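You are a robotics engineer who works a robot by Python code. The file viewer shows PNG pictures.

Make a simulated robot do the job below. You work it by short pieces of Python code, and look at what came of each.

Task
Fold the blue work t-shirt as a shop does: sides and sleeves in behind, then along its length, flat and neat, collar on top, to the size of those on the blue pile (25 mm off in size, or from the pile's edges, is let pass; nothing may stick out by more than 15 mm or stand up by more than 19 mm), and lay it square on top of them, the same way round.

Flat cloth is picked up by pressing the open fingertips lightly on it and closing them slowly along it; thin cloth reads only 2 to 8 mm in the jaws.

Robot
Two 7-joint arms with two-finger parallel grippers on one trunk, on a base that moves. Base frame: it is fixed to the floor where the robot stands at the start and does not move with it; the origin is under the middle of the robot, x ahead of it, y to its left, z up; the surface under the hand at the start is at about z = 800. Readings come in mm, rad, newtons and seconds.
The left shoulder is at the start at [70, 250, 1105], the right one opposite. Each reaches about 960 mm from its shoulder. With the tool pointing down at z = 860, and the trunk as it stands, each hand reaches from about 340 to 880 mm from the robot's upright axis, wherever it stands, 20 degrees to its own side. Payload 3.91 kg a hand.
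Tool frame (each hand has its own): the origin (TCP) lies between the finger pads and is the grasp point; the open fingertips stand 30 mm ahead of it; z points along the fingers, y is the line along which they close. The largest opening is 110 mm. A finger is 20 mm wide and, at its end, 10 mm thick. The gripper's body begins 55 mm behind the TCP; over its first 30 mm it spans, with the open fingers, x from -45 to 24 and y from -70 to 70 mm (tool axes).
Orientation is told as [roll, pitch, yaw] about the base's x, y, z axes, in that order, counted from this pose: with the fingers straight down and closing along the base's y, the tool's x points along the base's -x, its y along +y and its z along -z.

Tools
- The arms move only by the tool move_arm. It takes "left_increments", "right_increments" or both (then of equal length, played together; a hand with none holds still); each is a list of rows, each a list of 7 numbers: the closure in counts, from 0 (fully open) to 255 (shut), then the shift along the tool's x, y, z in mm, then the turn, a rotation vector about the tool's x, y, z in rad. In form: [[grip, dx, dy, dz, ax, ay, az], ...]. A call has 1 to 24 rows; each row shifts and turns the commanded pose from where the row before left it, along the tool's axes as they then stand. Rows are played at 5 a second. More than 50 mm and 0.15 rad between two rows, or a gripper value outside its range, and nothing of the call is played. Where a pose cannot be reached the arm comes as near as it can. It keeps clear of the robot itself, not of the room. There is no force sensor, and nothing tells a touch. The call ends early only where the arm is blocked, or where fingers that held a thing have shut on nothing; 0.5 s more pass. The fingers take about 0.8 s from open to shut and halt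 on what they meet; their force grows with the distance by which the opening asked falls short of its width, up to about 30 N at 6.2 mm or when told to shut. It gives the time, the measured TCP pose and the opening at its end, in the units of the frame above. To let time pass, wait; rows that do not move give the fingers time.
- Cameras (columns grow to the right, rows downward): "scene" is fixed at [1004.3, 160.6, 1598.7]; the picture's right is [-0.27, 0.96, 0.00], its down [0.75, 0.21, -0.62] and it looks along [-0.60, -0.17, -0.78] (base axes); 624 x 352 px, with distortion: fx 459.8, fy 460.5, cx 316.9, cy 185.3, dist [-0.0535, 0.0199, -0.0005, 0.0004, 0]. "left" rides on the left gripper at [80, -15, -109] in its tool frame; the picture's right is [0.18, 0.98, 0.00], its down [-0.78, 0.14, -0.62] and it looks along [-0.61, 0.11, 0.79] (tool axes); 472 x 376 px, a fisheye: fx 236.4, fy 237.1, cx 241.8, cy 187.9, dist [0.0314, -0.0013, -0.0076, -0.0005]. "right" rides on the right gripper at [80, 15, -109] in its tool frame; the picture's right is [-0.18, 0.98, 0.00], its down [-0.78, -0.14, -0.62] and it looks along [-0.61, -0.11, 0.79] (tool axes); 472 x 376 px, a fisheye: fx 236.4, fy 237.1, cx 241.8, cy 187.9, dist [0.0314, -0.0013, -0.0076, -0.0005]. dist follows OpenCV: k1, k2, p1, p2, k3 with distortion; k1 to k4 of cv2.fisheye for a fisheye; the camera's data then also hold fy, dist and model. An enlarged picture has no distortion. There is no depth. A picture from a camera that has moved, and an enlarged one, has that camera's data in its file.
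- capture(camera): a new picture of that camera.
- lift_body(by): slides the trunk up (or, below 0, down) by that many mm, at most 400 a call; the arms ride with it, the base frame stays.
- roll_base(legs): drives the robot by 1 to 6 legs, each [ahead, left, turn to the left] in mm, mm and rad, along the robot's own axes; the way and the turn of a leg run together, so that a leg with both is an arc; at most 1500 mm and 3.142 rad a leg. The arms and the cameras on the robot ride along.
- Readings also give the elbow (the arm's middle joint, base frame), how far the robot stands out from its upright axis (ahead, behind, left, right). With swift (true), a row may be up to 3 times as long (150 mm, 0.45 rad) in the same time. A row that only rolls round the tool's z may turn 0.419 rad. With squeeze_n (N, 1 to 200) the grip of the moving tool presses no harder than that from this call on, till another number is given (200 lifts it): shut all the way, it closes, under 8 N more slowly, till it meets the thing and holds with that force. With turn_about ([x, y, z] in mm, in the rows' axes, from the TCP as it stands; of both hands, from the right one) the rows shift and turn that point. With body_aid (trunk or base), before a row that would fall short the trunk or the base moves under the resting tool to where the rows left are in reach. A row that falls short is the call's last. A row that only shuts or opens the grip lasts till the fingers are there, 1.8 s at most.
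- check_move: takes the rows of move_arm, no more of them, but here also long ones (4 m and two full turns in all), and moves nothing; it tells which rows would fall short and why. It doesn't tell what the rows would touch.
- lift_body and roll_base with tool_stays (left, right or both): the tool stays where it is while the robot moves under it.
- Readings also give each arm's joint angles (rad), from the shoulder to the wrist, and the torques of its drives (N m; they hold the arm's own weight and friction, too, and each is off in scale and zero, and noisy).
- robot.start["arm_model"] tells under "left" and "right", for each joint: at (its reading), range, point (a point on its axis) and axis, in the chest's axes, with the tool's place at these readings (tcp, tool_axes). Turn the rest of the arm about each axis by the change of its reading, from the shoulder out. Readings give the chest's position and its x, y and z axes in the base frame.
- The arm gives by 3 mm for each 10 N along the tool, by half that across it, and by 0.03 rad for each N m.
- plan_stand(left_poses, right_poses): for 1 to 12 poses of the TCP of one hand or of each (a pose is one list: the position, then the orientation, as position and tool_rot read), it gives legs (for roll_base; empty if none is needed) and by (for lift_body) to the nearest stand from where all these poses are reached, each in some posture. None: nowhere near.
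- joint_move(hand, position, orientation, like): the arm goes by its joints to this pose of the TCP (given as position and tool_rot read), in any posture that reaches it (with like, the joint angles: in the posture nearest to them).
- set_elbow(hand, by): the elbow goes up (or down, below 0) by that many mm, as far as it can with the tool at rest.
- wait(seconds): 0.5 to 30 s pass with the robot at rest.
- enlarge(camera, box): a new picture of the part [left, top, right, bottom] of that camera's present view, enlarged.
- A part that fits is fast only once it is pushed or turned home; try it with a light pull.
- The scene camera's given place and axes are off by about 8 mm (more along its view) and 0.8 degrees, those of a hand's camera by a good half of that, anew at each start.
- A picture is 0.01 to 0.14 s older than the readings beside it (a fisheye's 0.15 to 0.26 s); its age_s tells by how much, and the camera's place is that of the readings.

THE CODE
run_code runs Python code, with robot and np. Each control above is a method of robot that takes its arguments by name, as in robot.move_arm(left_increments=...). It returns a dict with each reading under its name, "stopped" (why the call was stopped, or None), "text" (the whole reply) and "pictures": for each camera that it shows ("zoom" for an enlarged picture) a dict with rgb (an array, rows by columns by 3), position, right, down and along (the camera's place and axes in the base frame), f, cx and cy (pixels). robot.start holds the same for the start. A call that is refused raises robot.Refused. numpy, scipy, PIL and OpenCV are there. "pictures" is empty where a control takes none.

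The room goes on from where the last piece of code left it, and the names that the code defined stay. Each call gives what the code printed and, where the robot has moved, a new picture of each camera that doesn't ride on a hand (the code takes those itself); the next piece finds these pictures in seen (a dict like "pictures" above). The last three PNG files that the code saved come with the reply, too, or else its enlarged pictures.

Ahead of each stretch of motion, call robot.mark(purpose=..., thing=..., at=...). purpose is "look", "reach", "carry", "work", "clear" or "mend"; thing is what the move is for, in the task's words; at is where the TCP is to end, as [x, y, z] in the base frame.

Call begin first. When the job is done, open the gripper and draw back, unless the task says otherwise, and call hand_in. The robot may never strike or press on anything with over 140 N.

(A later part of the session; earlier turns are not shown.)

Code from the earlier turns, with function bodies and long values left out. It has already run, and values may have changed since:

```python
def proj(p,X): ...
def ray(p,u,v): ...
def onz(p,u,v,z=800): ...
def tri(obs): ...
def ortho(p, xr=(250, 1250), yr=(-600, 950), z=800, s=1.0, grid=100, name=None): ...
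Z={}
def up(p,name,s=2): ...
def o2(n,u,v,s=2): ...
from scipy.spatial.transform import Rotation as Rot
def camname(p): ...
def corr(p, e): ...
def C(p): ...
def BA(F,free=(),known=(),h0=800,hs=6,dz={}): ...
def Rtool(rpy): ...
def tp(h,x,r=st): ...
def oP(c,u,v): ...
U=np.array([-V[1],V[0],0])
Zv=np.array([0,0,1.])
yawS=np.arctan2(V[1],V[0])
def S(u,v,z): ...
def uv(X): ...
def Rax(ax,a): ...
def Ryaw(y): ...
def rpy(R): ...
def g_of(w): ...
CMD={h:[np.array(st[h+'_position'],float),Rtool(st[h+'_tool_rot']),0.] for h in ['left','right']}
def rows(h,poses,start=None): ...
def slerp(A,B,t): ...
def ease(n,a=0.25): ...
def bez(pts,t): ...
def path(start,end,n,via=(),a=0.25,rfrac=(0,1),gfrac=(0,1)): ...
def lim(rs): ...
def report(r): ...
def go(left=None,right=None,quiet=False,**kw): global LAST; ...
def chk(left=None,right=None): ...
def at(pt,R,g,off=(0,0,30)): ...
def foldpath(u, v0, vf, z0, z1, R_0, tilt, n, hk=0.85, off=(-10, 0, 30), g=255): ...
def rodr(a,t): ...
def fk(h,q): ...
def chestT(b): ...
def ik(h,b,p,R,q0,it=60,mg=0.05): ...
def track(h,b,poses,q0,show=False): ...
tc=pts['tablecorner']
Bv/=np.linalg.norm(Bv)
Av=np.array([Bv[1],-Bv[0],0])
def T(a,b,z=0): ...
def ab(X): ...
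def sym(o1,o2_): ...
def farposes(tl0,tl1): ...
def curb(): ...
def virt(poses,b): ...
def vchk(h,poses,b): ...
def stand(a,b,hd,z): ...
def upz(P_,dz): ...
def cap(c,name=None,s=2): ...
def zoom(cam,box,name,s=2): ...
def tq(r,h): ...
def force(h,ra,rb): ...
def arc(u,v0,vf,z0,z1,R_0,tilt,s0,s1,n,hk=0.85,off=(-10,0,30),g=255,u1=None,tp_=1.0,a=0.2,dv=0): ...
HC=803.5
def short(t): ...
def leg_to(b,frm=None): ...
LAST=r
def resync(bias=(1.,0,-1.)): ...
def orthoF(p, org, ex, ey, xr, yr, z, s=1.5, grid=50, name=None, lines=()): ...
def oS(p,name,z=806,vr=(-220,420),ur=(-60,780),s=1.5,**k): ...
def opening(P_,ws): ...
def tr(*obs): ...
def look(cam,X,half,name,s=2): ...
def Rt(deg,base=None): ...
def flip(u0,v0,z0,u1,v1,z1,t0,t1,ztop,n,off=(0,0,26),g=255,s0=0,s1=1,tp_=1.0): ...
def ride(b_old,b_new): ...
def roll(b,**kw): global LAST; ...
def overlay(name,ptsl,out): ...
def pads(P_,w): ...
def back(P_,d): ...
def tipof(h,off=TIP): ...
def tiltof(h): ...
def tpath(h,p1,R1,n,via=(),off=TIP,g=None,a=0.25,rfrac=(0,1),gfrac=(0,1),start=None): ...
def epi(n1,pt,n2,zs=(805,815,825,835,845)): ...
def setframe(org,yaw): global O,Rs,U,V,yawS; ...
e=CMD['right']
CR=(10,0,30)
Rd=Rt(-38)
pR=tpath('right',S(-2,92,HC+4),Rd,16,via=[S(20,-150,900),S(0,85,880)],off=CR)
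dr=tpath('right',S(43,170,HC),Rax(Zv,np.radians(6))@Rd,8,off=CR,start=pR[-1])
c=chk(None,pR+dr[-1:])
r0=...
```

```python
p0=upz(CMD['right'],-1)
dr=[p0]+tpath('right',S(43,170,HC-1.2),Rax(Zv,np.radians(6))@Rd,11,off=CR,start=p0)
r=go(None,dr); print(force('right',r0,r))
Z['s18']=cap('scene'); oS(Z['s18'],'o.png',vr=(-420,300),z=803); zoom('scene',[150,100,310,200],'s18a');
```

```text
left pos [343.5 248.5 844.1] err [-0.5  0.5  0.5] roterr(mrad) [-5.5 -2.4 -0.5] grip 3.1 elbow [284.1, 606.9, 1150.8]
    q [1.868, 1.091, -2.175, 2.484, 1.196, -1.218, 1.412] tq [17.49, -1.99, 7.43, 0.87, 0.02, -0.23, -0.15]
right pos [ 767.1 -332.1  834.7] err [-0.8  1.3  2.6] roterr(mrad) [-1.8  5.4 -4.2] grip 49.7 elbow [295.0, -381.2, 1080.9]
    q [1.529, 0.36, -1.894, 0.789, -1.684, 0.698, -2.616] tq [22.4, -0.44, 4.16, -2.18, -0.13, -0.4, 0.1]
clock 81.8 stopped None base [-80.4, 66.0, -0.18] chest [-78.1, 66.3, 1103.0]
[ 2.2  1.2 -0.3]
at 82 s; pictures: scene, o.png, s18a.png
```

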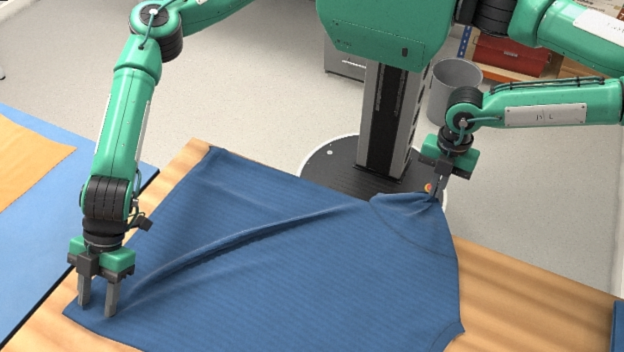

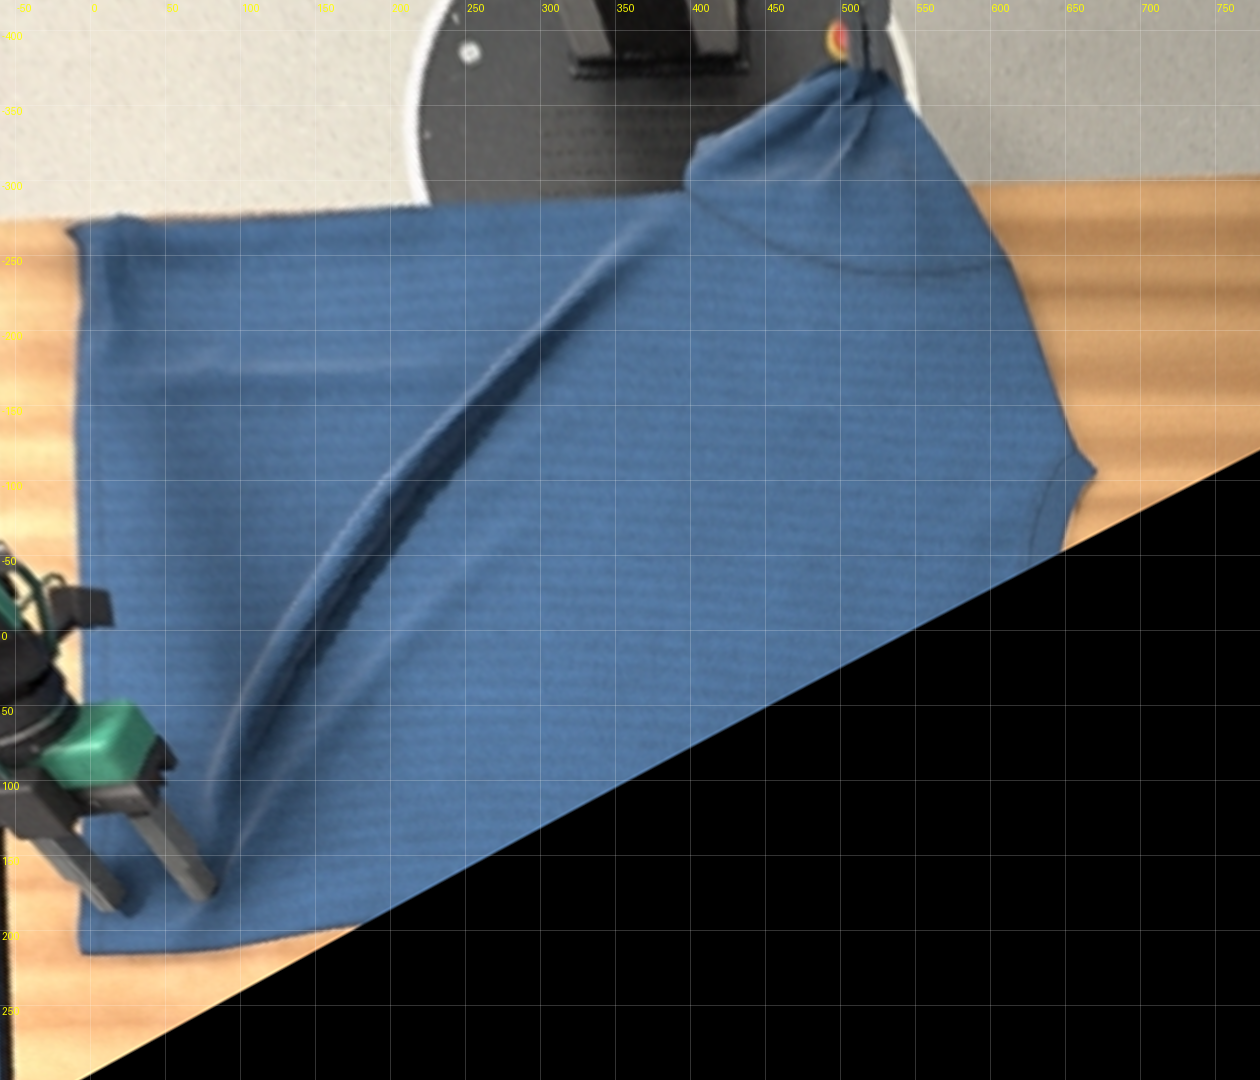

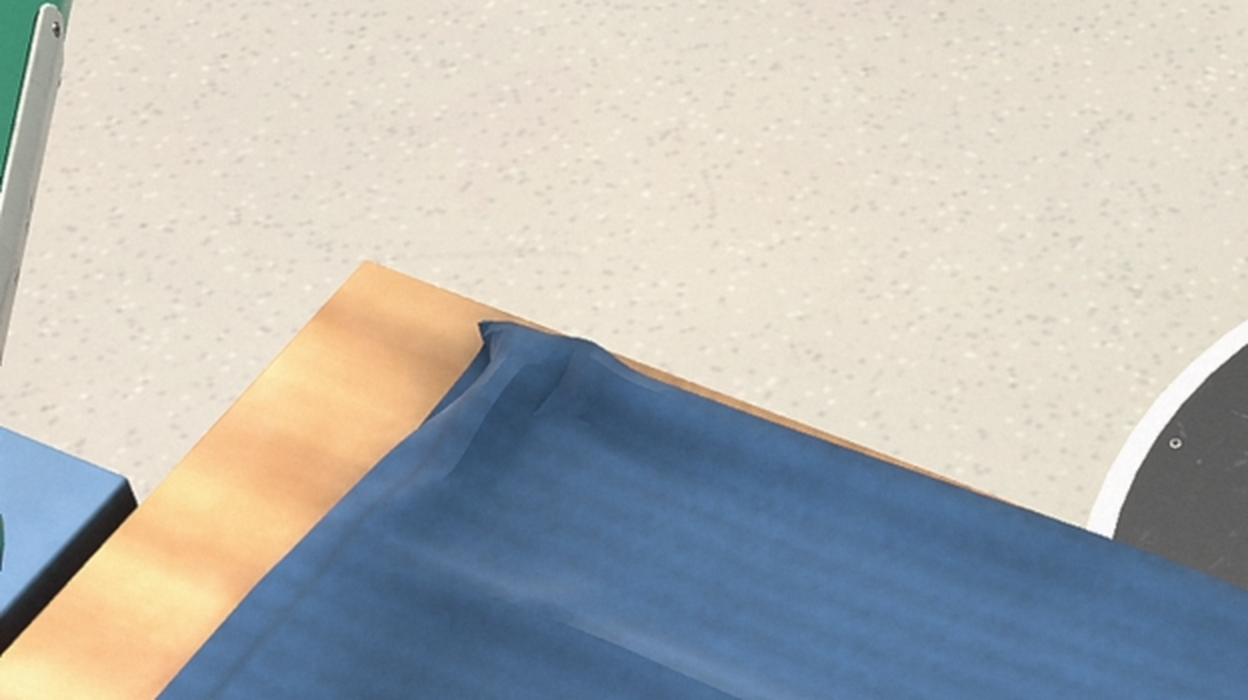

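```python
def RA(deg,sg=-1): return Rax(U,np.radians(deg))@Ryaw(yawS+sg*np.pi/2)
print('table edge v at u=12:',[ab(S(12,v,0))[0] for v in (-276,-246)])
w=60
e0=at(S(12,-246,HC+22),RA(-60),g_of(w),(0,w/2,30))
lift=tpath('right',S(43,165,HC+30),CMD['right'][1],2,off=CR)
pR=lift+path(lift[-1],e0,20,via=[S(30,60,930),S(12,-200,900)],rfrac=(0.05,0.9))
e1=at(S(12,-246,HC),RA(-60),g_of(w),(0,w/2,30)); e2_=at(S(12,-284,HC),RA(-60),255,(0,2,30)); e3_=at(S(20,-330,HC+10),RA(-45),255,(0,2,30))
print(lim(rows('right',pR)))
chk(None,pR+[e1,e2_]); chk(None,pR[3::2]+[e1,e2_,e3_])
for aa in (-520,-560): print(aa,short(vchk('right',pR[8::2]+[e1,e2_,e3_],stand(aa,345,-10,1105))))
w_,q_,E=track('right',curb(),pR+[e1,e2_,e3_],np.array(LAST['right_joint angles']),show=True)
```

```text
table edge v at u=12: [np.float64(1.2621869835857527), np.float64(31.241862865937684)]
(np.float64(28.5), np.float64(0.12))
right hand would fall short: row 16, 17, 18, 19, 20, 21, 23 (row 16: joint 5 at its end (1 is at the shoulder); short by 8.0 mm and 0.035 rad; the last pose is in reach with the trunk moved by 50.0 mm; with body_aid the robot looks for a place from which the rows are in reach)
right hand would fall short: row 7, 8, 9, 10, 11, 12, 13 (row 7: joint 5 at its end (1 is at the shoulder); short by 8.0 mm and 0.035 rad; the last pose is in reach with the trunk moved by 100.0 mm; with body_aid the robot looks for a place from which the rows are in reach)
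-520  row 5, 6, 7, 8, 9, 10 (row 5: joint 5 at its end (1 is at the shoulder); s
-560  row 5, 6, 7, 8, 9, 10 (row 5: joint 5 at its end (1 is at the shoulder); s
[1.54, 0.37, -1.89, 0.8, -1.68, 0.71, -2.63] 0.0 0.0 elbow [ 295.  -384.1 1086.3] wrist [ 649.1 -320.5  997.4]
[1.56, 0.38, -1.89, 0.84, -1.68, 0.73, -2.61] 0.0 0.0 elbow [ 292.4 -389.5 1096.2] wrist [ 646.7 -320.  1013. ]
[1.58, 0.4, -1.9, 0.88, -1.7, 0.73, -2.58] 0.0 0.0 elbow [ 288.3 -396.6 1101.4] wrist [ 640.8 -319.5 1017. ]
[1.6, 0.44, -1.92, 0.96, -1.73, 0.74, -2.52] 0.0 0.0 elbow [ 280.9 -408.6 1110.2] wrist [ 629.6 -318.4 1023.2]
[1.63, 0.49, -1.93, 1.07, -1.78, 0.73, -2.38] 0.0 0.0 elbow [ 268.2 -426.7 1120.3] wrist [ 610.5 -318.1 1028.9]
[1.66, 0.56, -1.95, 1.21, -1.86, 0.72, -2.18] 0.0 0.0 elbow [ 250.8 -448.2 1129.9] wrist [ 583.8 -317.5 1033.3]
[1.69, 0.63, -1.96, 1.36, -1.97, 0.72, -1.94] 0.0 0.0 elbow [ 230.3 -470.3 1136.1] wrist [ 551.8 -315.9 1035.5]
[1.69, 0.71, -1.95, 1.5, -2.09, 0.74, -1.72] 0.0 0.0 elbow [ 209.8 -490.  1136.5] wrist [ 519.4 -313.4 1035.2]
[1.68, 0.77, -1.92, 1.62, -2.21, 0.77, -1.51] 0.0 0.0 elbow [ 189.4 -507.5 1131.8] wrist [ 486.9 -310.  1032.8]
[1.66, 0.84, -1.89, 1.74, -2.32, 0.81, -1.31] 0.0 0.0 elbow [ 169.4 -522.7 1123.5] wrist [ 454.5 -305.8 1028.6]
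[1.62, 0.9, -1.86, 1.85, -2.43, 0.85, -1.13] 0.0 0.0 elbow [ 150.2 -535.5 1113.2] wrist [ 422.4 -300.9 1022.9]
[1.58, 0.95, -1.83, 1.95, -2.53, 0.9, -0.95] 0.0 0.0 elbow [ 131.8 -546.  1101.8] wrist [ 390.7 -295.2 1015.8]
[1.53, 1.0, -1.8, 2.04, -2.63, 0.96, -0.78] 0.0 0.0 elbow [ 114.7 -554.4 1090.3] wrist [ 359.5 -288.8 1007.5]
[1.47, 1.04, -1.77, 2.13, -2.72, 1.01, -0.62] 0.0 0.0 elbow [  98.9 -560.8 1078.9] wrist [ 328.8 -281.7  998. ]
[1.26, 1.08, -1.57, 2.21, -2.81, 1.1, -0.54] 0.0 0.0 elbow [  75.9 -565.1 1040.3] wrist [ 298.9 -274.   987.3]
[0.85, 1.07, -1.12, 2.28, -2.81, 1.19, -0.62] 7.2 0.044 elbow [  41.2 -558.4  973.5] wrist [ 275.9 -272.   987.9]
[0.62, 1.08, -0.89, 2.34, -2.81, 1.26, -0.56] 22.2 0.098 elbow [   7.5 -555.9  948.1] wrist [ 250.7 -279.   986.3]
[0.52, 1.11, -0.82, 2.39, -2.81, 1.29, -0.44] 32.9 0.147 elbow [ -13.8 -558.1  945.9] wrist [ 229.  -280.9  985. ]
[-0.13, -0.35, 0.36, 2.42, -2.81, 1.22, -2.12] 24.8 0.134 elbow [-60.6 -58.4 726.3] wrist [ 171.5 -280.   911.5]
[-0.19, -0.35, 0.34, 2.44, -2.81, 1.19, -2.12] 22.5 0.119 elbow [-83.  -54.  728.8] wrist [ 158.8 -273.5  903.9]
[-0.23, -0.35, 0.33, 2.44, -2.81, 1.15, -2.12] 20.8 0.109 elbow [-98.7 -50.9 731.4] wrist [ 150.6 -269.   897.6]
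[-0.26, -0.35, 0.32, 2.45, -2.81, 1.13, -2.11] 19.9 0.103 elbow [-107.3  -49.2  733.1] wrist [ 146.4 -266.4  893.6]
[-0.29, -0.35, 0.31, 2.4, -2.81, 1.06, -2.13] 17.4 0.093 elbow [-119.5  -46.7  736. ] wrist [ 148.5 -262.7  873.2]
[-0.32, -0.35, 0.3, 2.46, -2.81, 1.09, -2.11] 22.0 0.093 elbow [-128.8  -44.9  738.4] wrist [ 133.8 -259.5  887.8]
[-0.2, -0.35, 0.41, 2.46, -2.81, 1.45, -2.1] 67.2 0.186 elbow [-88.7 -54.2 729.1] wrist [ 140.2 -287.   904.5]
at 82 s; pictures: scene
```

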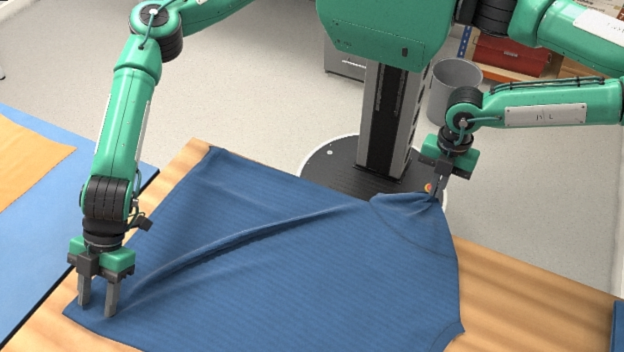

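```python
def plan(t,w=45,yw=0):
    R=Rax(Zv,np.radians(yw))@RA(t)
    e0=at(S(12,-246,HC+22),R,g_of(w),(0,w/2,30))
    pR=lift+path(lift[-1],e0,20,via=[S(30,60,930),S(12,-200,900)],rfrac=(0.05,0.9))
    e1=at(S(12,-246,HC),R,g_of(w),(0,w/2,30)); e2_=at(S(12,-279,HC),R,g_of(w),(0,w/2,30)); e3_=at(S(12,-287,HC),R,255,(0,2,30)); e4=at(S(18,-340,HC+15),RA(-25),255,(0,2,30))
    return pR,[e1,e2_,e3_,e4]
for t,yw in [(-50,0),(-45,0),(-40,0),(-55,25),(-55,-25),(-50,-20)]:
    pR,E=plan(t,yw=yw)
    print(t,yw,[short(vchk('right',pR[3::2]+E,b))[:60] for b in [curb(),stand(-520,400,-10,1105)]])
```

```text
-50 0 [' row 9, 10, 11, 12, 13, 14 (row 9: joint 5 at its end (1 is ', ' row 11, 12, 13 (row 11: joint 5 at its end (1 is at the sho']
-45 0 [' row 11, 12, 13, 14 (row 11: joint 5 at its end (1 is at the', 'ok']
-40 0 [' row 14 (row 14: joint 4 at its end (1 is at the shoulder); ', 'ok']
-55 25 [' row 14 (row 14: joint 4 at its end (1 is at the shoulder); ', 'ok']
-55 -25 [' row 14 (row 14: joint 4 at its end (1 is at the shoulder); ', 'ok']
-50 -20 [' row 14 (row 14: joint 4 at its end (1 is at the shoulder); ', 'ok']
at 82 s; pictures: scene
```

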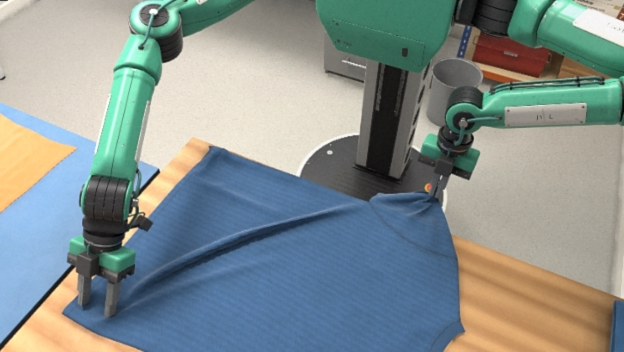

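```python
w=45
pR,E=plan(-52,w,-20); RG=E[0][1]
print(lim(rows('right',pR)))
c=chk(None,pR[3::2]+E[:3]+[at(S(18,-345,HC+15),Rax(U,np.radians(40))@RG,255,(0,2,30))])
if 'every row' in c['text']:
    robot.mark(purpose='reach',thing='near hem corner of the blue t-shirt',at=[float(x) for x in E[0][0]])
    r0=go(None,pR)
    cap('right','r19f'); zoom('right',[140,50,340,240],'r19'); zoom('scene',[160,100,290,190],'s19');
```

```text
(np.float64(27.9), np.float64(0.138))
every row is in reach
left pos [342.9 249.4 843.6] err [-1.1  1.4 -0. ] roterr(mrad) [-7.5 -2.   1.2] grip 3.1 elbow [285.0, 606.2, 1151.0]
    q [1.862, 1.087, -2.176, 2.477, 1.194, -1.215, 1.41] tq [17.99, -2.64, 7.6, 0.76, 0.09, -0.23, -0.16]
right pos [ 336.5 -255.3  844.6] err [ 3.1  2.8 18.4] roterr(mrad) [-12.3 -49.5  -5.1] grip 37.8 elbow [158.9, -527.0, 1063.2]
    q [1.452, 0.857, -2.021, 2.447, -2.885, 1.777, 0.527] tq [-4.59, -0.06, -7.76, 4.14, 5.81, -3.05, 0.1]
clock 86.9 stopped None base [-80.3, 65.9, -0.178] chest [-80.7, 67.8, 1103.4]
at 90 s; pictures: scene, r19f.png, r19.png, s19.png
```

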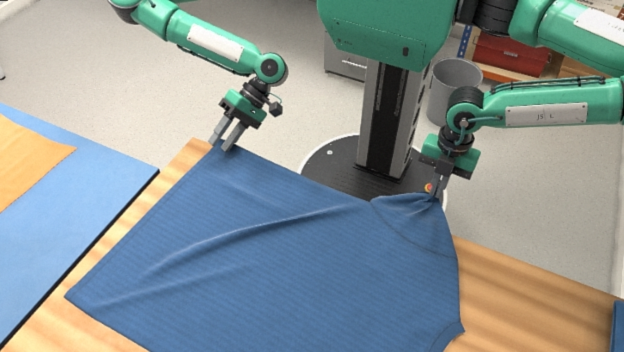

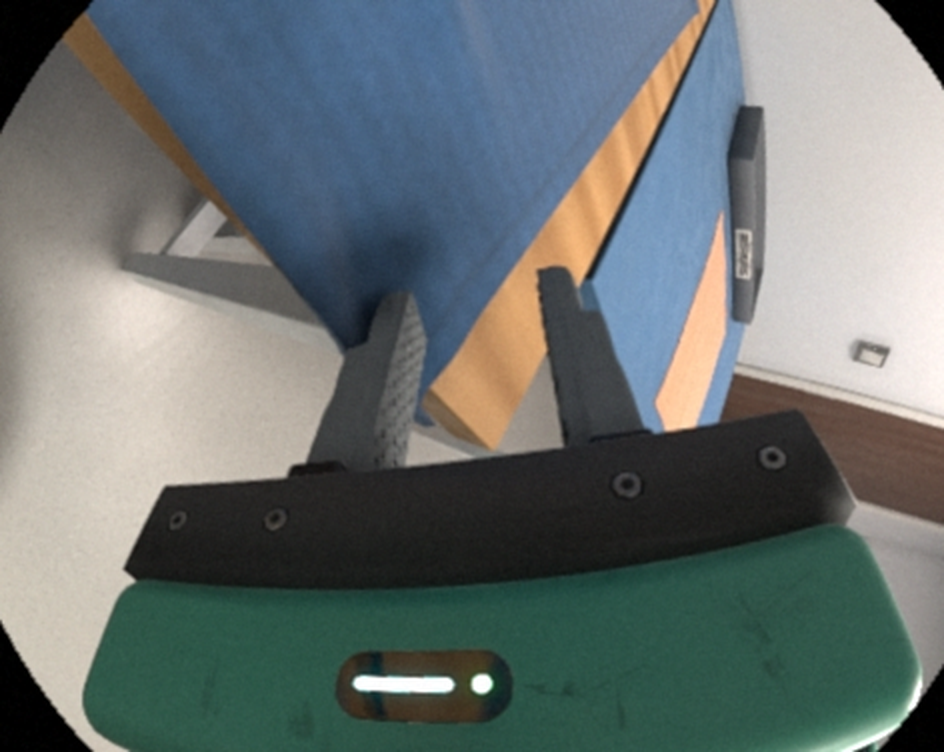

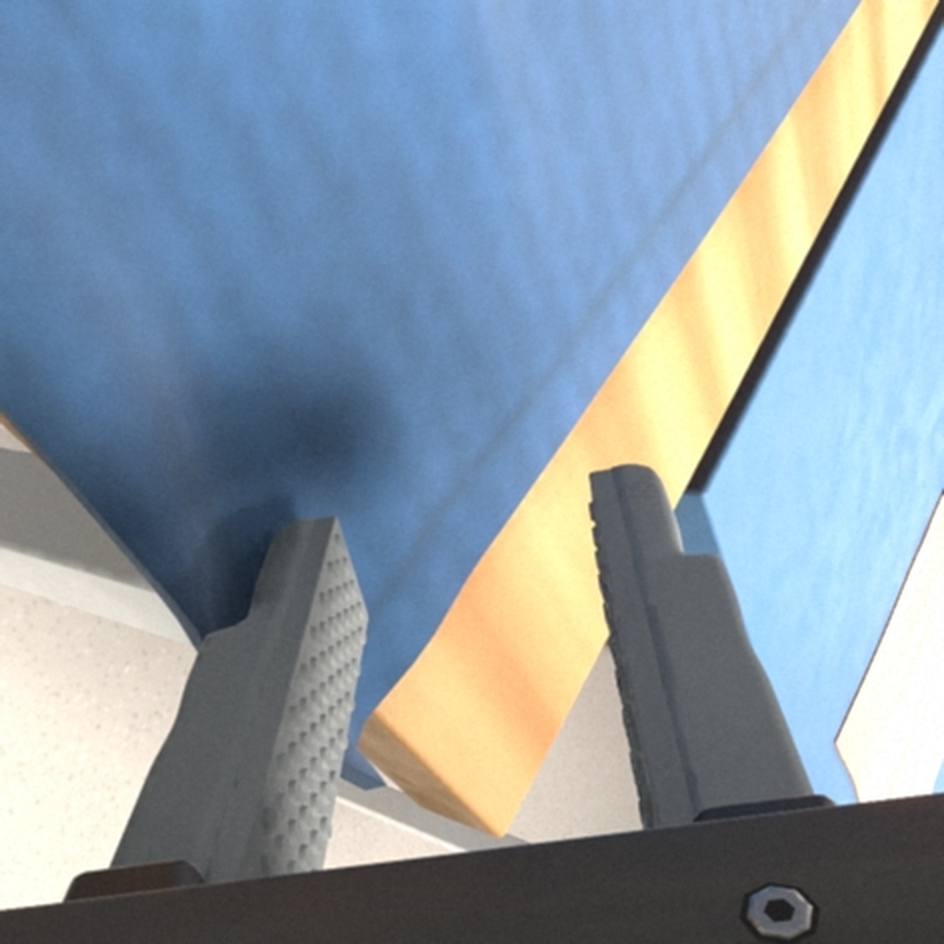

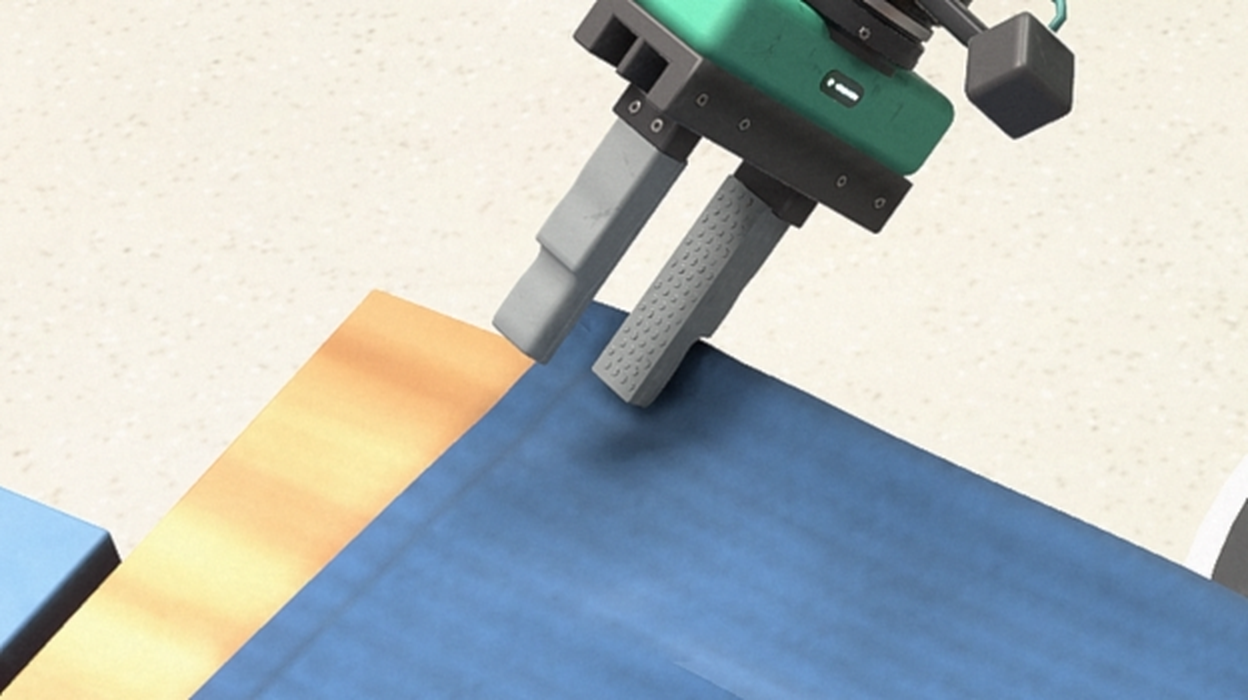

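```python
rr=LAST
robot.mark(purpose='mend',thing='lift the finger off the table edge',at=[float(x) for x in CMD['right'][0]+34*Zv])
r=go(None,path(CMD['right'],upz(CMD['right'],34),3)); print('force was',force('right',r,rr))
zoom('right',[140,50,340,240],'r20'); zoom('scene',[160,100,290,190],'s20'); Z['s20f']=cap('scene'); oS(Z['s20f'],'o.png',vr=(-420,300),z=803);
```

```text
left pos [343.5 247.9 844.8] err [-0.5 -0.1  1.2] roterr(mrad) [-5.1 -0.4  0.5] grip 3.1 elbow [283.9, 607.0, 1151.2]
    q [1.868, 1.089, -2.175, 2.482, 1.197, -1.218, 1.41] tq [16.6, -2.77, 7.32, 0.61, -0.02, -0.2, -0.15]
right pos [ 333.3 -257.   861. ] err [-0.1  1.1  0.8] roterr(mrad) [ 1.2 -0.  -0.8] grip 45.3 elbow [152.0, -532.0, 1074.2]
    q [1.491, 0.881, -1.974, 2.478, -2.78, 1.772, 0.485] tq [11.83, -0.06, 4.55, 3.8, -0.61, 0.17, 0.09]
clock 92.0 stopped None base [-80.4, 66.0, -0.178] chest [-78.8, 65.8, 1103.4]
force was [10.6 -0.6 34.6]
at 92 s; pictures: scene, r20.png, s20.png, o.png
```

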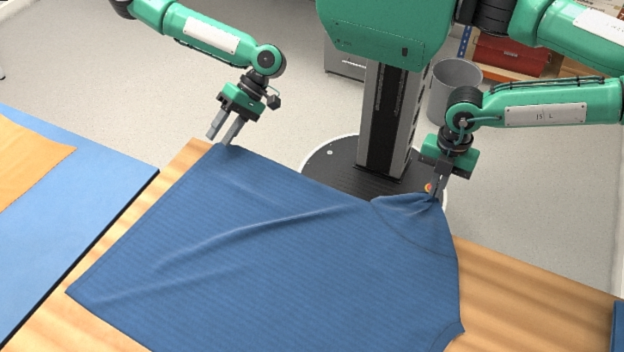

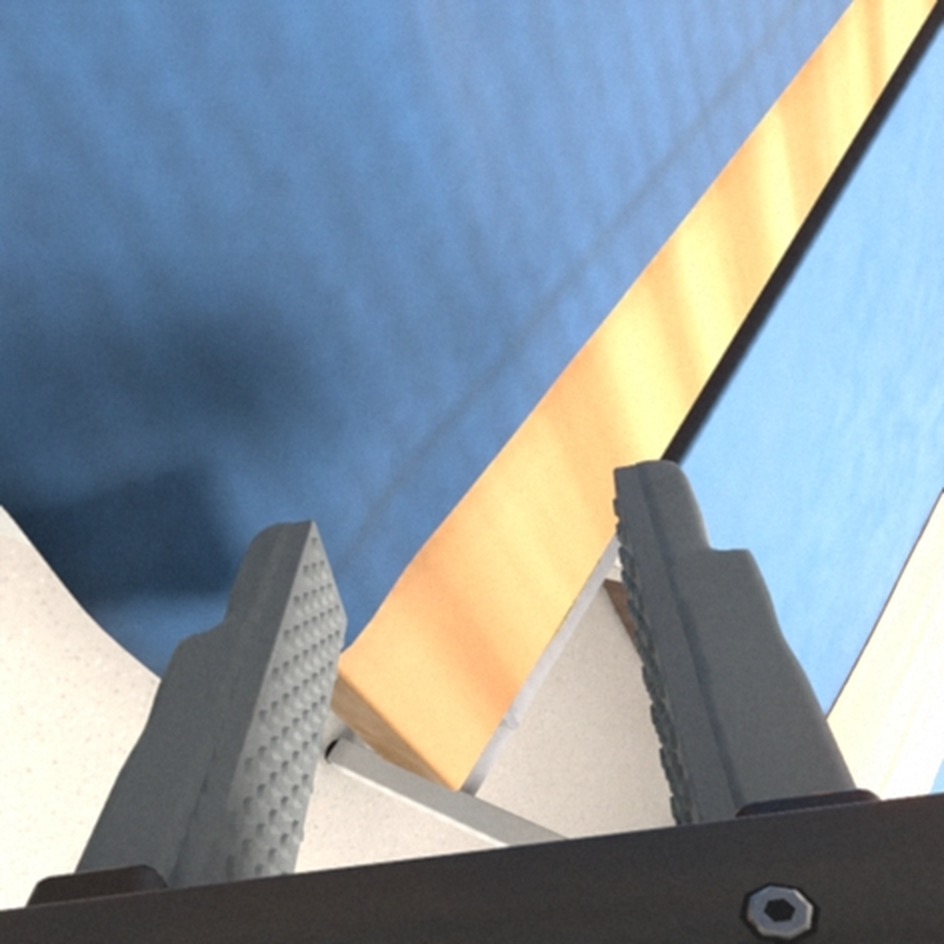

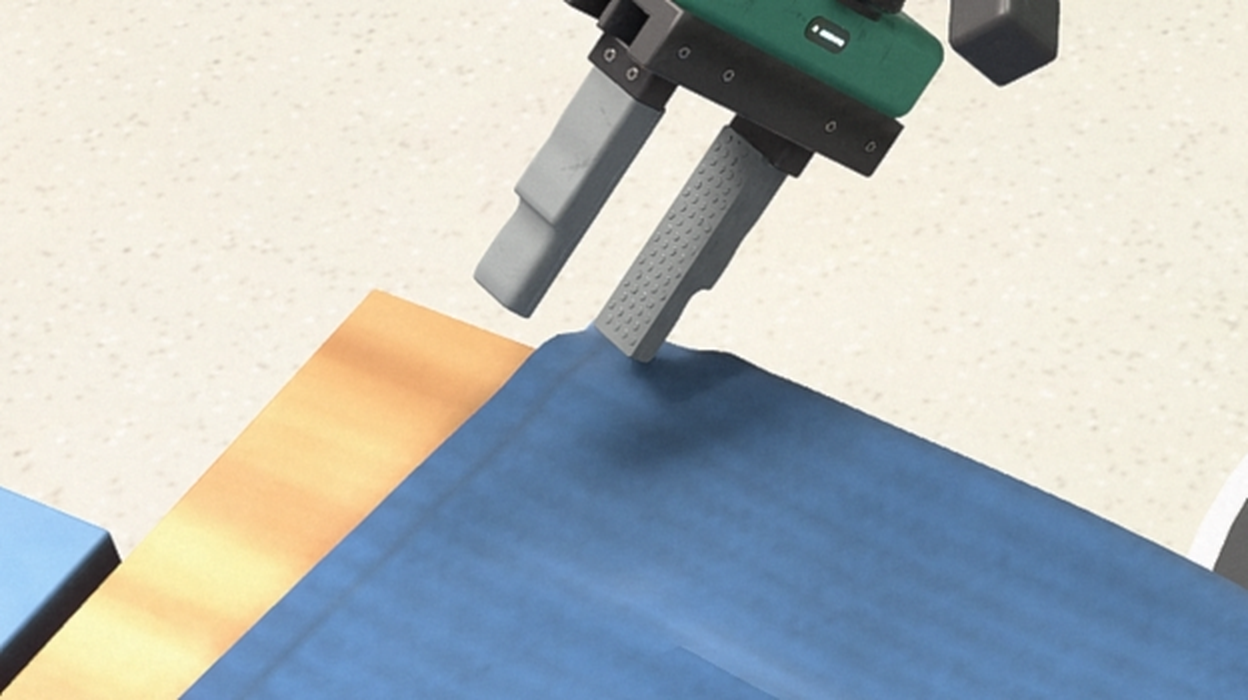

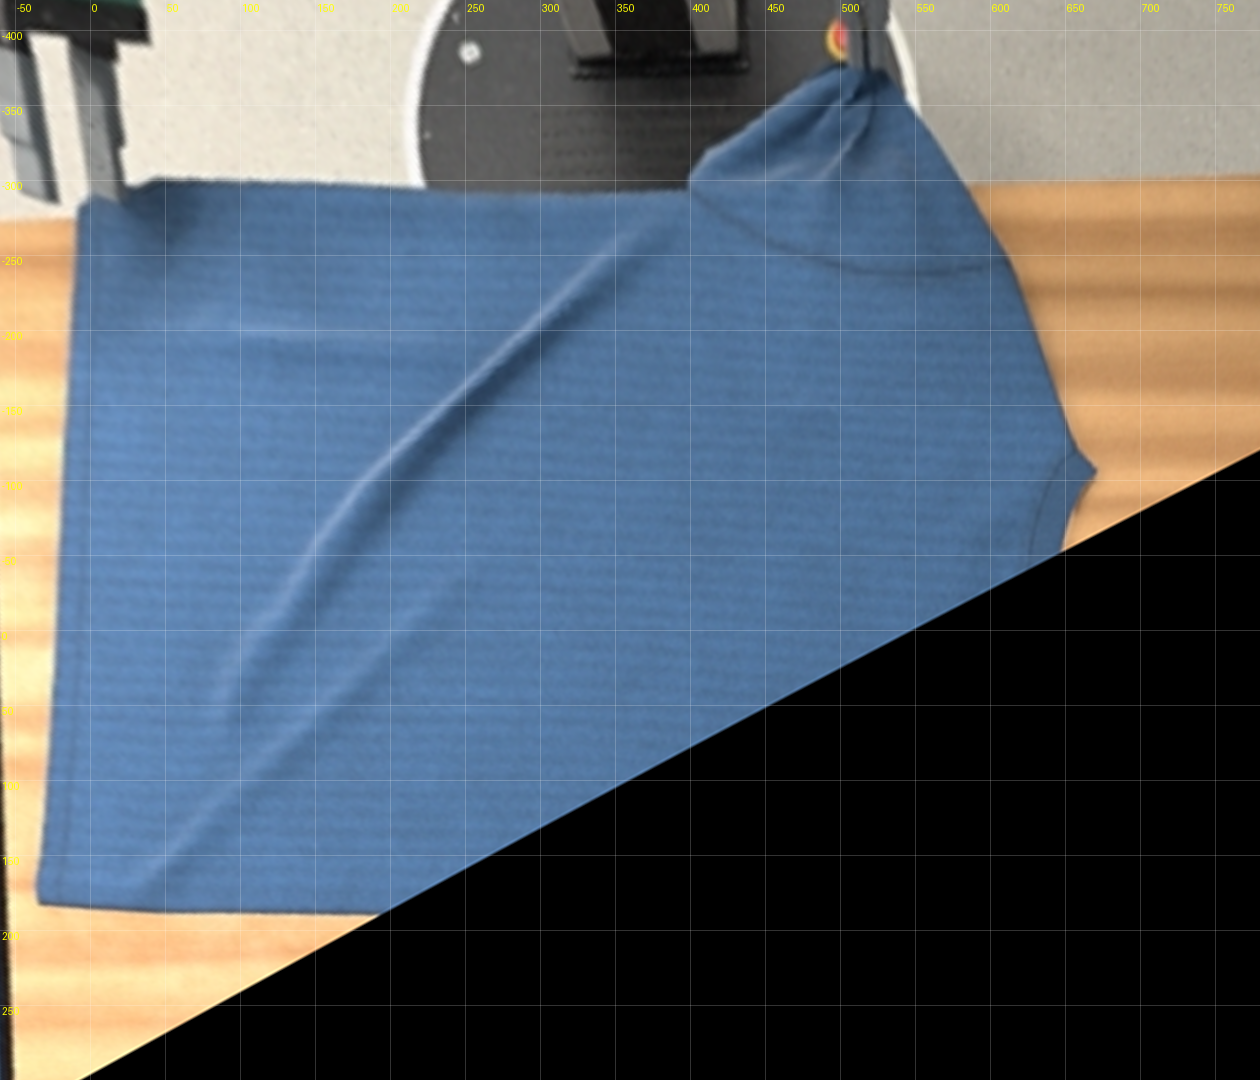

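```python
def boxpts(x,y,z,n=(3,3,5)):
    g=np.meshgrid(np.linspace(*x,n[0]),np.linspace(*y,n[1]),np.linspace(*z,n[2])); return np.stack([a.ravel() for a in g],1)
def handpts(h,g):
    w=max(3,110*(1-g/255)); P_={}
    P_['finger']=np.vstack([boxpts((-10,10),(s*w/2,s*(w/2+10)),(10,30),(3,3,6)) for s in (-1,1)]+[boxpts((-11,11),(s*w/2,s*(w/2+16)),(-55,10),(3,3,14)) for s in (-1,1)])
    P_['body']=boxpts((-45,26),(-72,72),(-125,-55),(4,9,5))
    cy=15 if h=='right' else -15
    P_['cam']=boxpts((68,108),(cy-18,cy+18),(-138,-96))
    t=np.linspace(0,2*np.pi,16); P_['wrist']=np.vstack([np.c_[55*np.cos(t),55*np.sin(t),np.full(16,z)] for z in (-130,-170,-210,-245)])
    return P_
OBS={'table':((0,733),(0,1325),(773,801)),'leg':((20,66),(12,58),(0,775)),'drawer':((-5,500),(610,1260),(660,775)),'handle':((-45,0),(790,990),(700,745)),
     'side':((135,760),(-900,-8),(785,822)),'pile':((25,385),(962,1265),(801,833)),'bin':((425,730),(970,1325),(801,905)),'wallB':((733,900),(-900,1400),(0,2500)),'wallL':((-900,900),(1318,1500),(0,2500))}
def clear(h,poses,skip=(),verbose=True):
    best={}
    for i,(p,R,g) in enumerate(poses):
        for nm,q in handpts(h,g).items():
            W=p+q@R.T; d=W[:,:2]-tc[:2]; Q=np.c_[d@Av[:2],d@Bv[:2],W[:,2]]
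            for o,bx in OBS.items():
                if o in skip: continue
                lo=np.array([b[0] for b in bx]); hi=np.array([b[1] for b in bx]); e=np.maximum(lo-Q,Q-hi)
                sd=np.linalg.norm(np.maximum(e,0),axis=1)+np.minimum(e.max(1),0); m=sd.min()
                if m<best.get((nm,o),(40,))[0]: best[(nm,o)]=(round(m,1),i)
    if verbose: print(h,'clear:',{k[0]+'/'+k[1]:(float(v[0]),v[1]) for k,v in best.items()})
    return best
print('side table corner',ab(tri([(C(Z['zs_hem']),)+o2('zs_hem',76,463)[1:],(C(Z['zr_hem']),)+o2('zr_hem',279,797)[1:]])[0]))
LO=lambda w:(0,-w/2,30)
print('lower tip',uv(tipof('right',LO(45))),'upper',uv(tipof('right',(0,22.5,30))))
for pt in [(90,610),(160,675),(0,505)]:
    print(pt); epi('r20',pt,'s20',zs=(780,790,797,804))
```

```text
side table corner [117.9  -7.6 799.6]
lower tip [  21.5 -272.   824. ] upper [  12.  -246.   859.5]
(90, 610)
   [  22.8 -293.8  780. ] [665.2 393.8]
   [  28.8 -295.6  790. ] [679.4 375. ]
   [  33.  -296.9  797. ] [689.4 361.7]
   [  37.2 -298.1  804. ] [699.5 348.3]
(160, 675)
   [   2.3 -294.4  780. ] [613.6 370.9]
   [   9.6 -296.2  790. ] [630.6 353.5]
   [  14.7 -297.4  797. ] [642.7 341.2]
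   [  19.9 -298.6  804. ] [654.9 328.7]
(0, 505)
   [  47.  -290.6  780. ] [722.3 426.3]
   [  51.4 -292.6  790. ] [733.2 405.5]
   [  54.5 -294.   797. ] [741.  390.8]
   [  57.6 -295.4  804. ] [748.8 375.9]
at 92 s; pictures: none, as the robot has not moved
```

```python
OBS['side']=((118,760),(-900,-6),(775,803))
def poly(h,pts,step=12,start=None):
    # pts: list of (point, R, opening, tool offset); straight pieces
    out=[]; s=start or CMD[h]
    for X,R,w,off in pts:
        e=at(X,R,g_of(w) if w>0 else 255,off); n=max(1,int(np.ceil(max(np.linalg.norm(e[0]-s[0])/step,Rot.from_matrix(s[1].T@e[1]).magnitude()/0.12))))
        for i in range(1,n+1): out.append((s[0]+(e[0]-s[0])*i/n,slerp(s[1],e[1],i/n),round(s[2]+(e[2]-s[2])*i/n)))
        s=e
    return out
w=55
pR=poly('right',[(S(24,-295,822),RG,50,LO(50)),(S(24,-309,808),RG,w,LO(w)),(S(24,-309,782),RG,w,LO(w)),(S(24,-296,770),RG,w,LO(w)),(S(24,-284,772),RG,w,LO(w))])
clear('right',pR); print(len(pR))
c=chk(None,pR)
```

```text
right clear: {'finger/table': (2.6, 10)}
11
right hand would fall short: row 2, 4 (row 2: joint 4 at its end (1 is at the shoulder); short by 5.0 mm and 0.0 rad; another posture of the arm reaches the last pose; with body_aid the robot looks for a place from which the rows are in reach)
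at 92 s; pictures: scene
```

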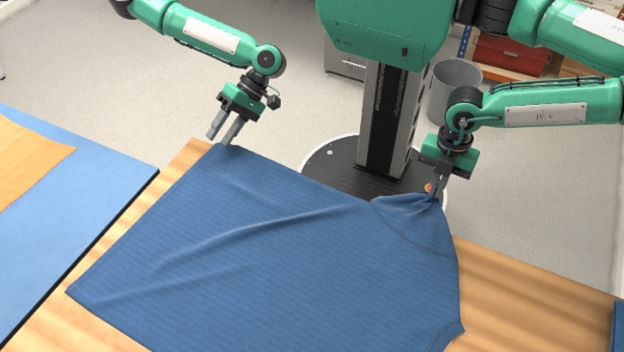

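```python
def RGt(d): return Rax(U,np.radians(d))@RG
pR=poly('right',[(S(24,-295,821),RGt(8),50,LO(50)),(S(24,-309,806),RGt(11),w,LO(w)),(S(24,-309,782),RGt(6),w,LO(w)),(S(24,-297,770),RGt(0),w,LO(w)),(S(24,-286,772),RG,w,LO(w))])
clear('right',pR); print(len(pR))
c=chk(None,pR)
if 'every row' in c['text']:
    robot.mark(purpose='reach',thing='near hem corner of the blue t-shirt',at=[float(x) for x in pR[-1][0]])
    go(None,pR); zoom('right',[160,70,330,230],'r21'); zoom('scene',[180,110,280,180],'s21');
```

```text
right clear: {'finger/table': (4.6, 9)}
10
every row is in reach
left pos [343.2 247.7 843.9] err [-0.8 -0.3  0.3] roterr(mrad) [-5.1 -0.4  0.5] grip 3.1 elbow [283.9, 606.9, 1149.1]
    q [1.871, 1.091, -2.173, 2.482, 1.203, -1.22, 1.408] tq [18.01, -2.45, 7.87, 0.77, 0.01, -0.26, -0.16]
right pos [ 323.3 -253.   812.3] err [0.4 1.3 0.2] roterr(mrad) [1.9 3.  2.2] grip 54.3 elbow [187.9, -508.0, 1091.1]
    q [1.578, 0.768, -2.248, 2.438, -2.834, 1.721, 0.698] tq [13.57, -0.1, 5.02, 5.05, -0.51, 0.3, 0.13]
clock 94.5 stopped None base [-80.4, 66.0, -0.18] chest [-79.0, 65.7, 1100.9]
at 94 s; pictures: scene, r21.png, s21.png
```

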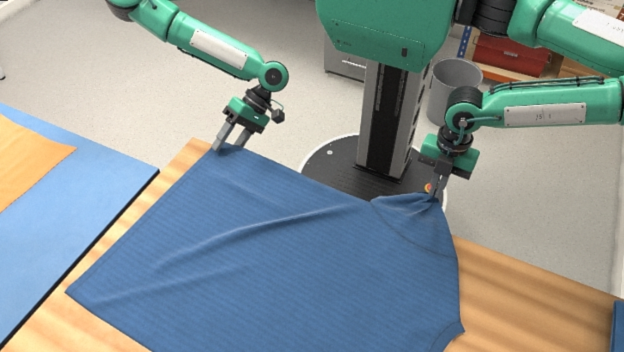

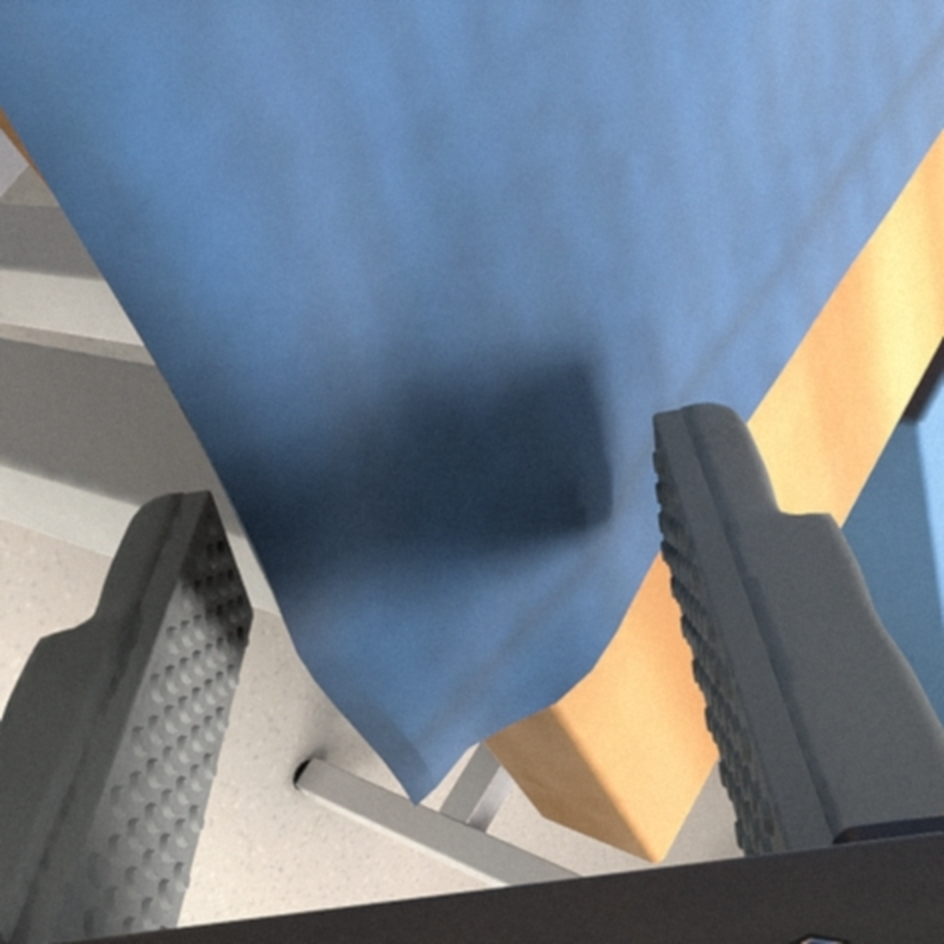

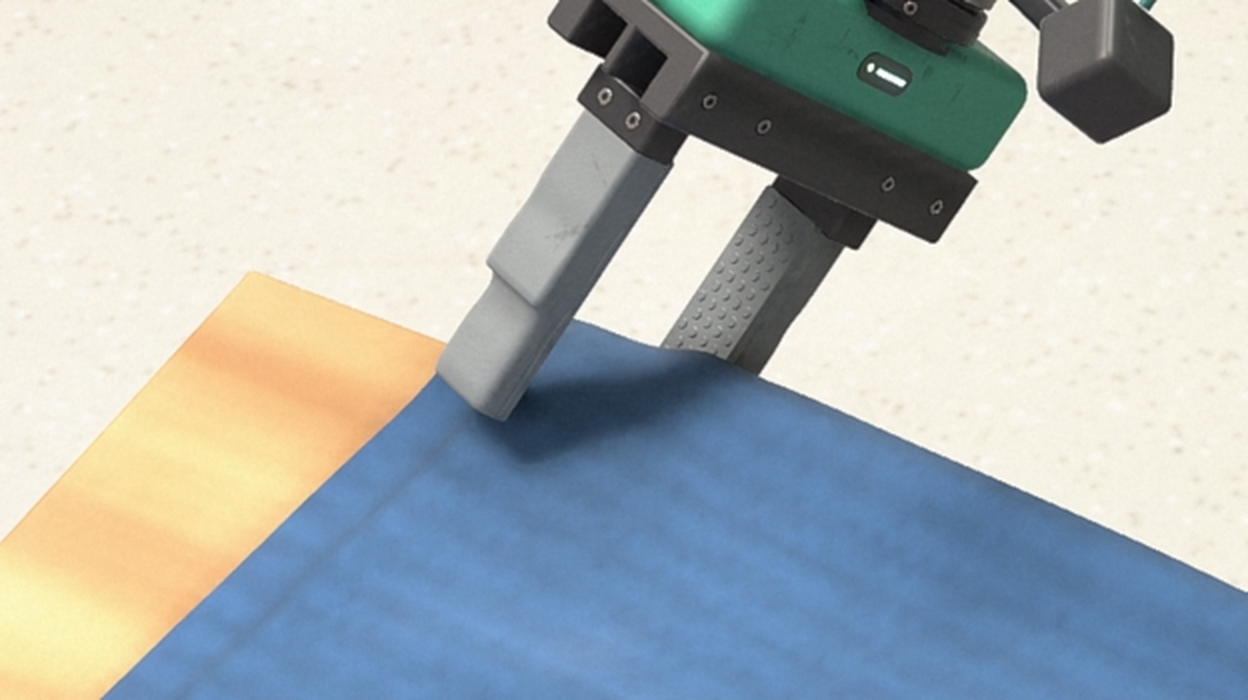

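```python
pR=[]
for v,z,w in [(-284.5,779,52),(-283.5,787,48),(-283,795,43),(-282.5,802,37),(-281.5,805,30),(-280.5,806.5,22),(-280,807,14),(-280,807,7),(-280,807,0),(-280,807,0)]:
    pR.append(at(S(22,v,z),RG,g_of(w),LO(max(w,3))))
clear('right',pR); c=chk(None,pR)
if 'every row' in c['text']:
    go(None,pR); zoom('right',[160,70,330,230],'r22'); zoom('scene',[180,110,280,180],'s22');
```

```text
right clear: {'finger/table': (1.5, 3)}
every row is in reach
left pos [343.5 248.  844.1] err [-0.5 -0.   0.5] roterr(mrad) [-5.1 -0.4  0.5] grip 3.1 elbow [284.0, 607.1, 1150.1]
    q [1.873, 1.091, -2.173, 2.484, 1.203, -1.22, 1.408] tq [17.26, -2.33, 7.61, 0.6, -0.01, -0.24, -0.09]
right pos [ 314.5 -248.   827. ] err [-0.3  1.   0.3] roterr(mrad) [-1.9  0.7  3.2] grip 2.4 elbow [188.9, -508.1, 1094.0]
    q [1.587, 0.768, -2.224, 2.48, -2.812, 1.766, 0.695] tq [13.03, -0.34, 4.1, 4.91, -0.47, 0.28, 0.01]
clock 96.7 stopped None base [-80.4, 66.0, -0.178] chest [-78.8, 65.9, 1100.9]
at 98 s; pictures: scene, r22.png, s22.png
```

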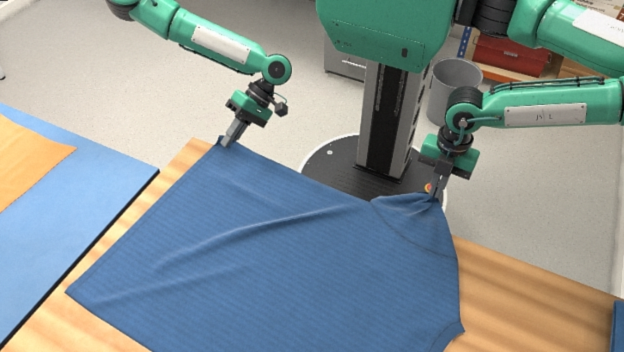

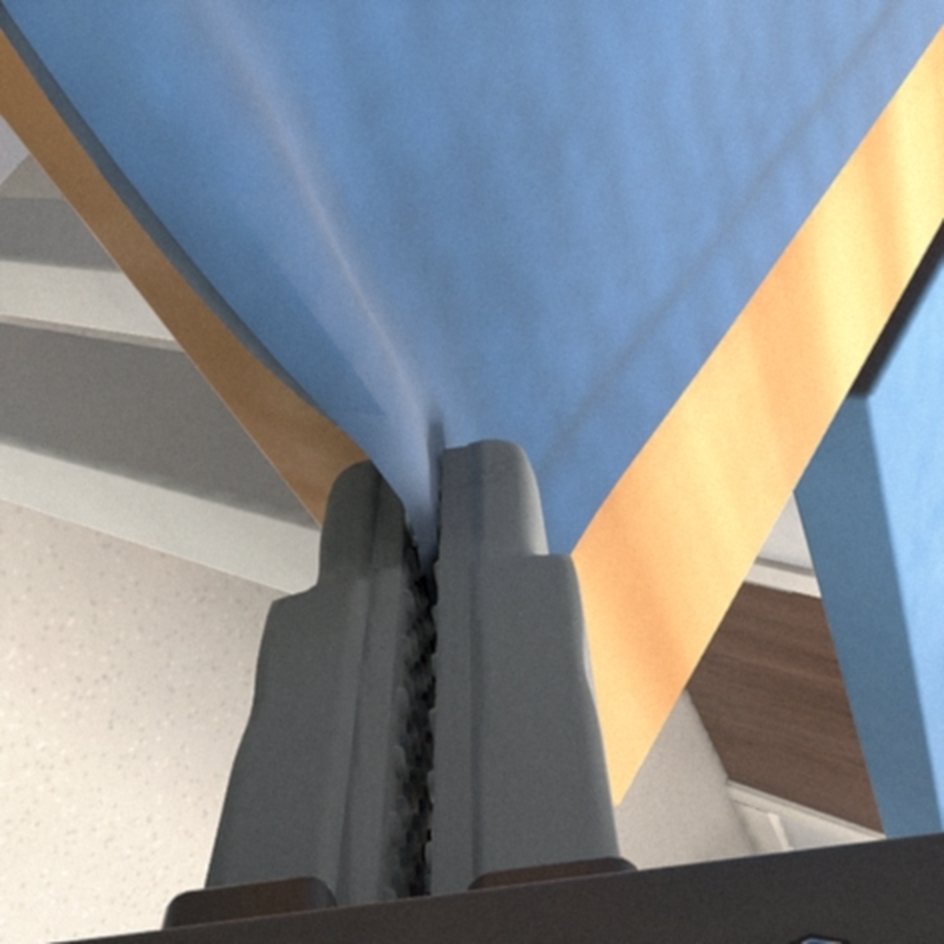

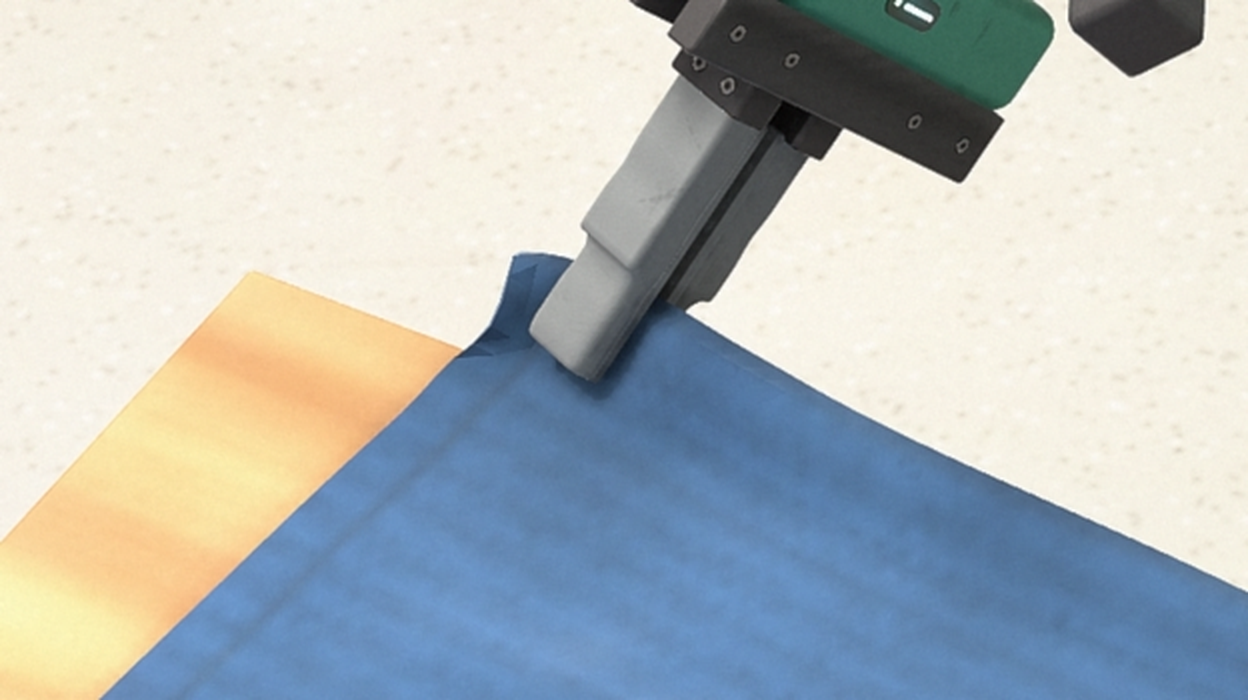

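```python
TP=(0,0,30)
pR=tpath('right',S(26,-327,810),RGt(30),9,off=TP,rfrac=(0,.8))
clear('right',pR); c=chk(None,pR)
if 'every row' in c['text']:
    robot.mark(purpose='mend',thing='draw the ridge out of the blue t-shirt',at=[float(x) for x in pR[-1][0]])
    go(None,pR); Z['s23']=cap('scene'); oS(Z['s23'],'o.png',vr=(-420,300),z=803); cap('right','r23')
```

```text
right clear: {'finger/table': (4.6, 0)}
every row is in reach
left pos [343.5 248.  844.1] err [-0.5 -0.   0.5] roterr(mrad) [-5.1 -0.4  0.5] grip 3.1 elbow [284.0, 607.1, 1150.1]
    q [1.862, 1.091, -2.169, 2.482, 1.196, -1.22, 1.41] tq [17.27, -2.37, 7.57, 0.59, 0.03, -0.22, -0.15]
right pos [ 281.  -236.2  837.7] err [0.2 1.2 0.6] roterr(mrad) [-0.7 -7.  -2.4] grip 2.4 elbow [172.0, -518.9, 1128.9]
    q [1.695, 0.822, -2.056, 2.454, -2.143, 1.585, 0.433] tq [12.33, -1.8, 4.81, 2.55, -0.11, 0.3, 0.11]
clock 100.2 stopped None base [-80.4, 66.0, -0.178] chest [-78.8, 65.7, 1103.0]
at 100 s; pictures: scene, o.png, r23.png
```

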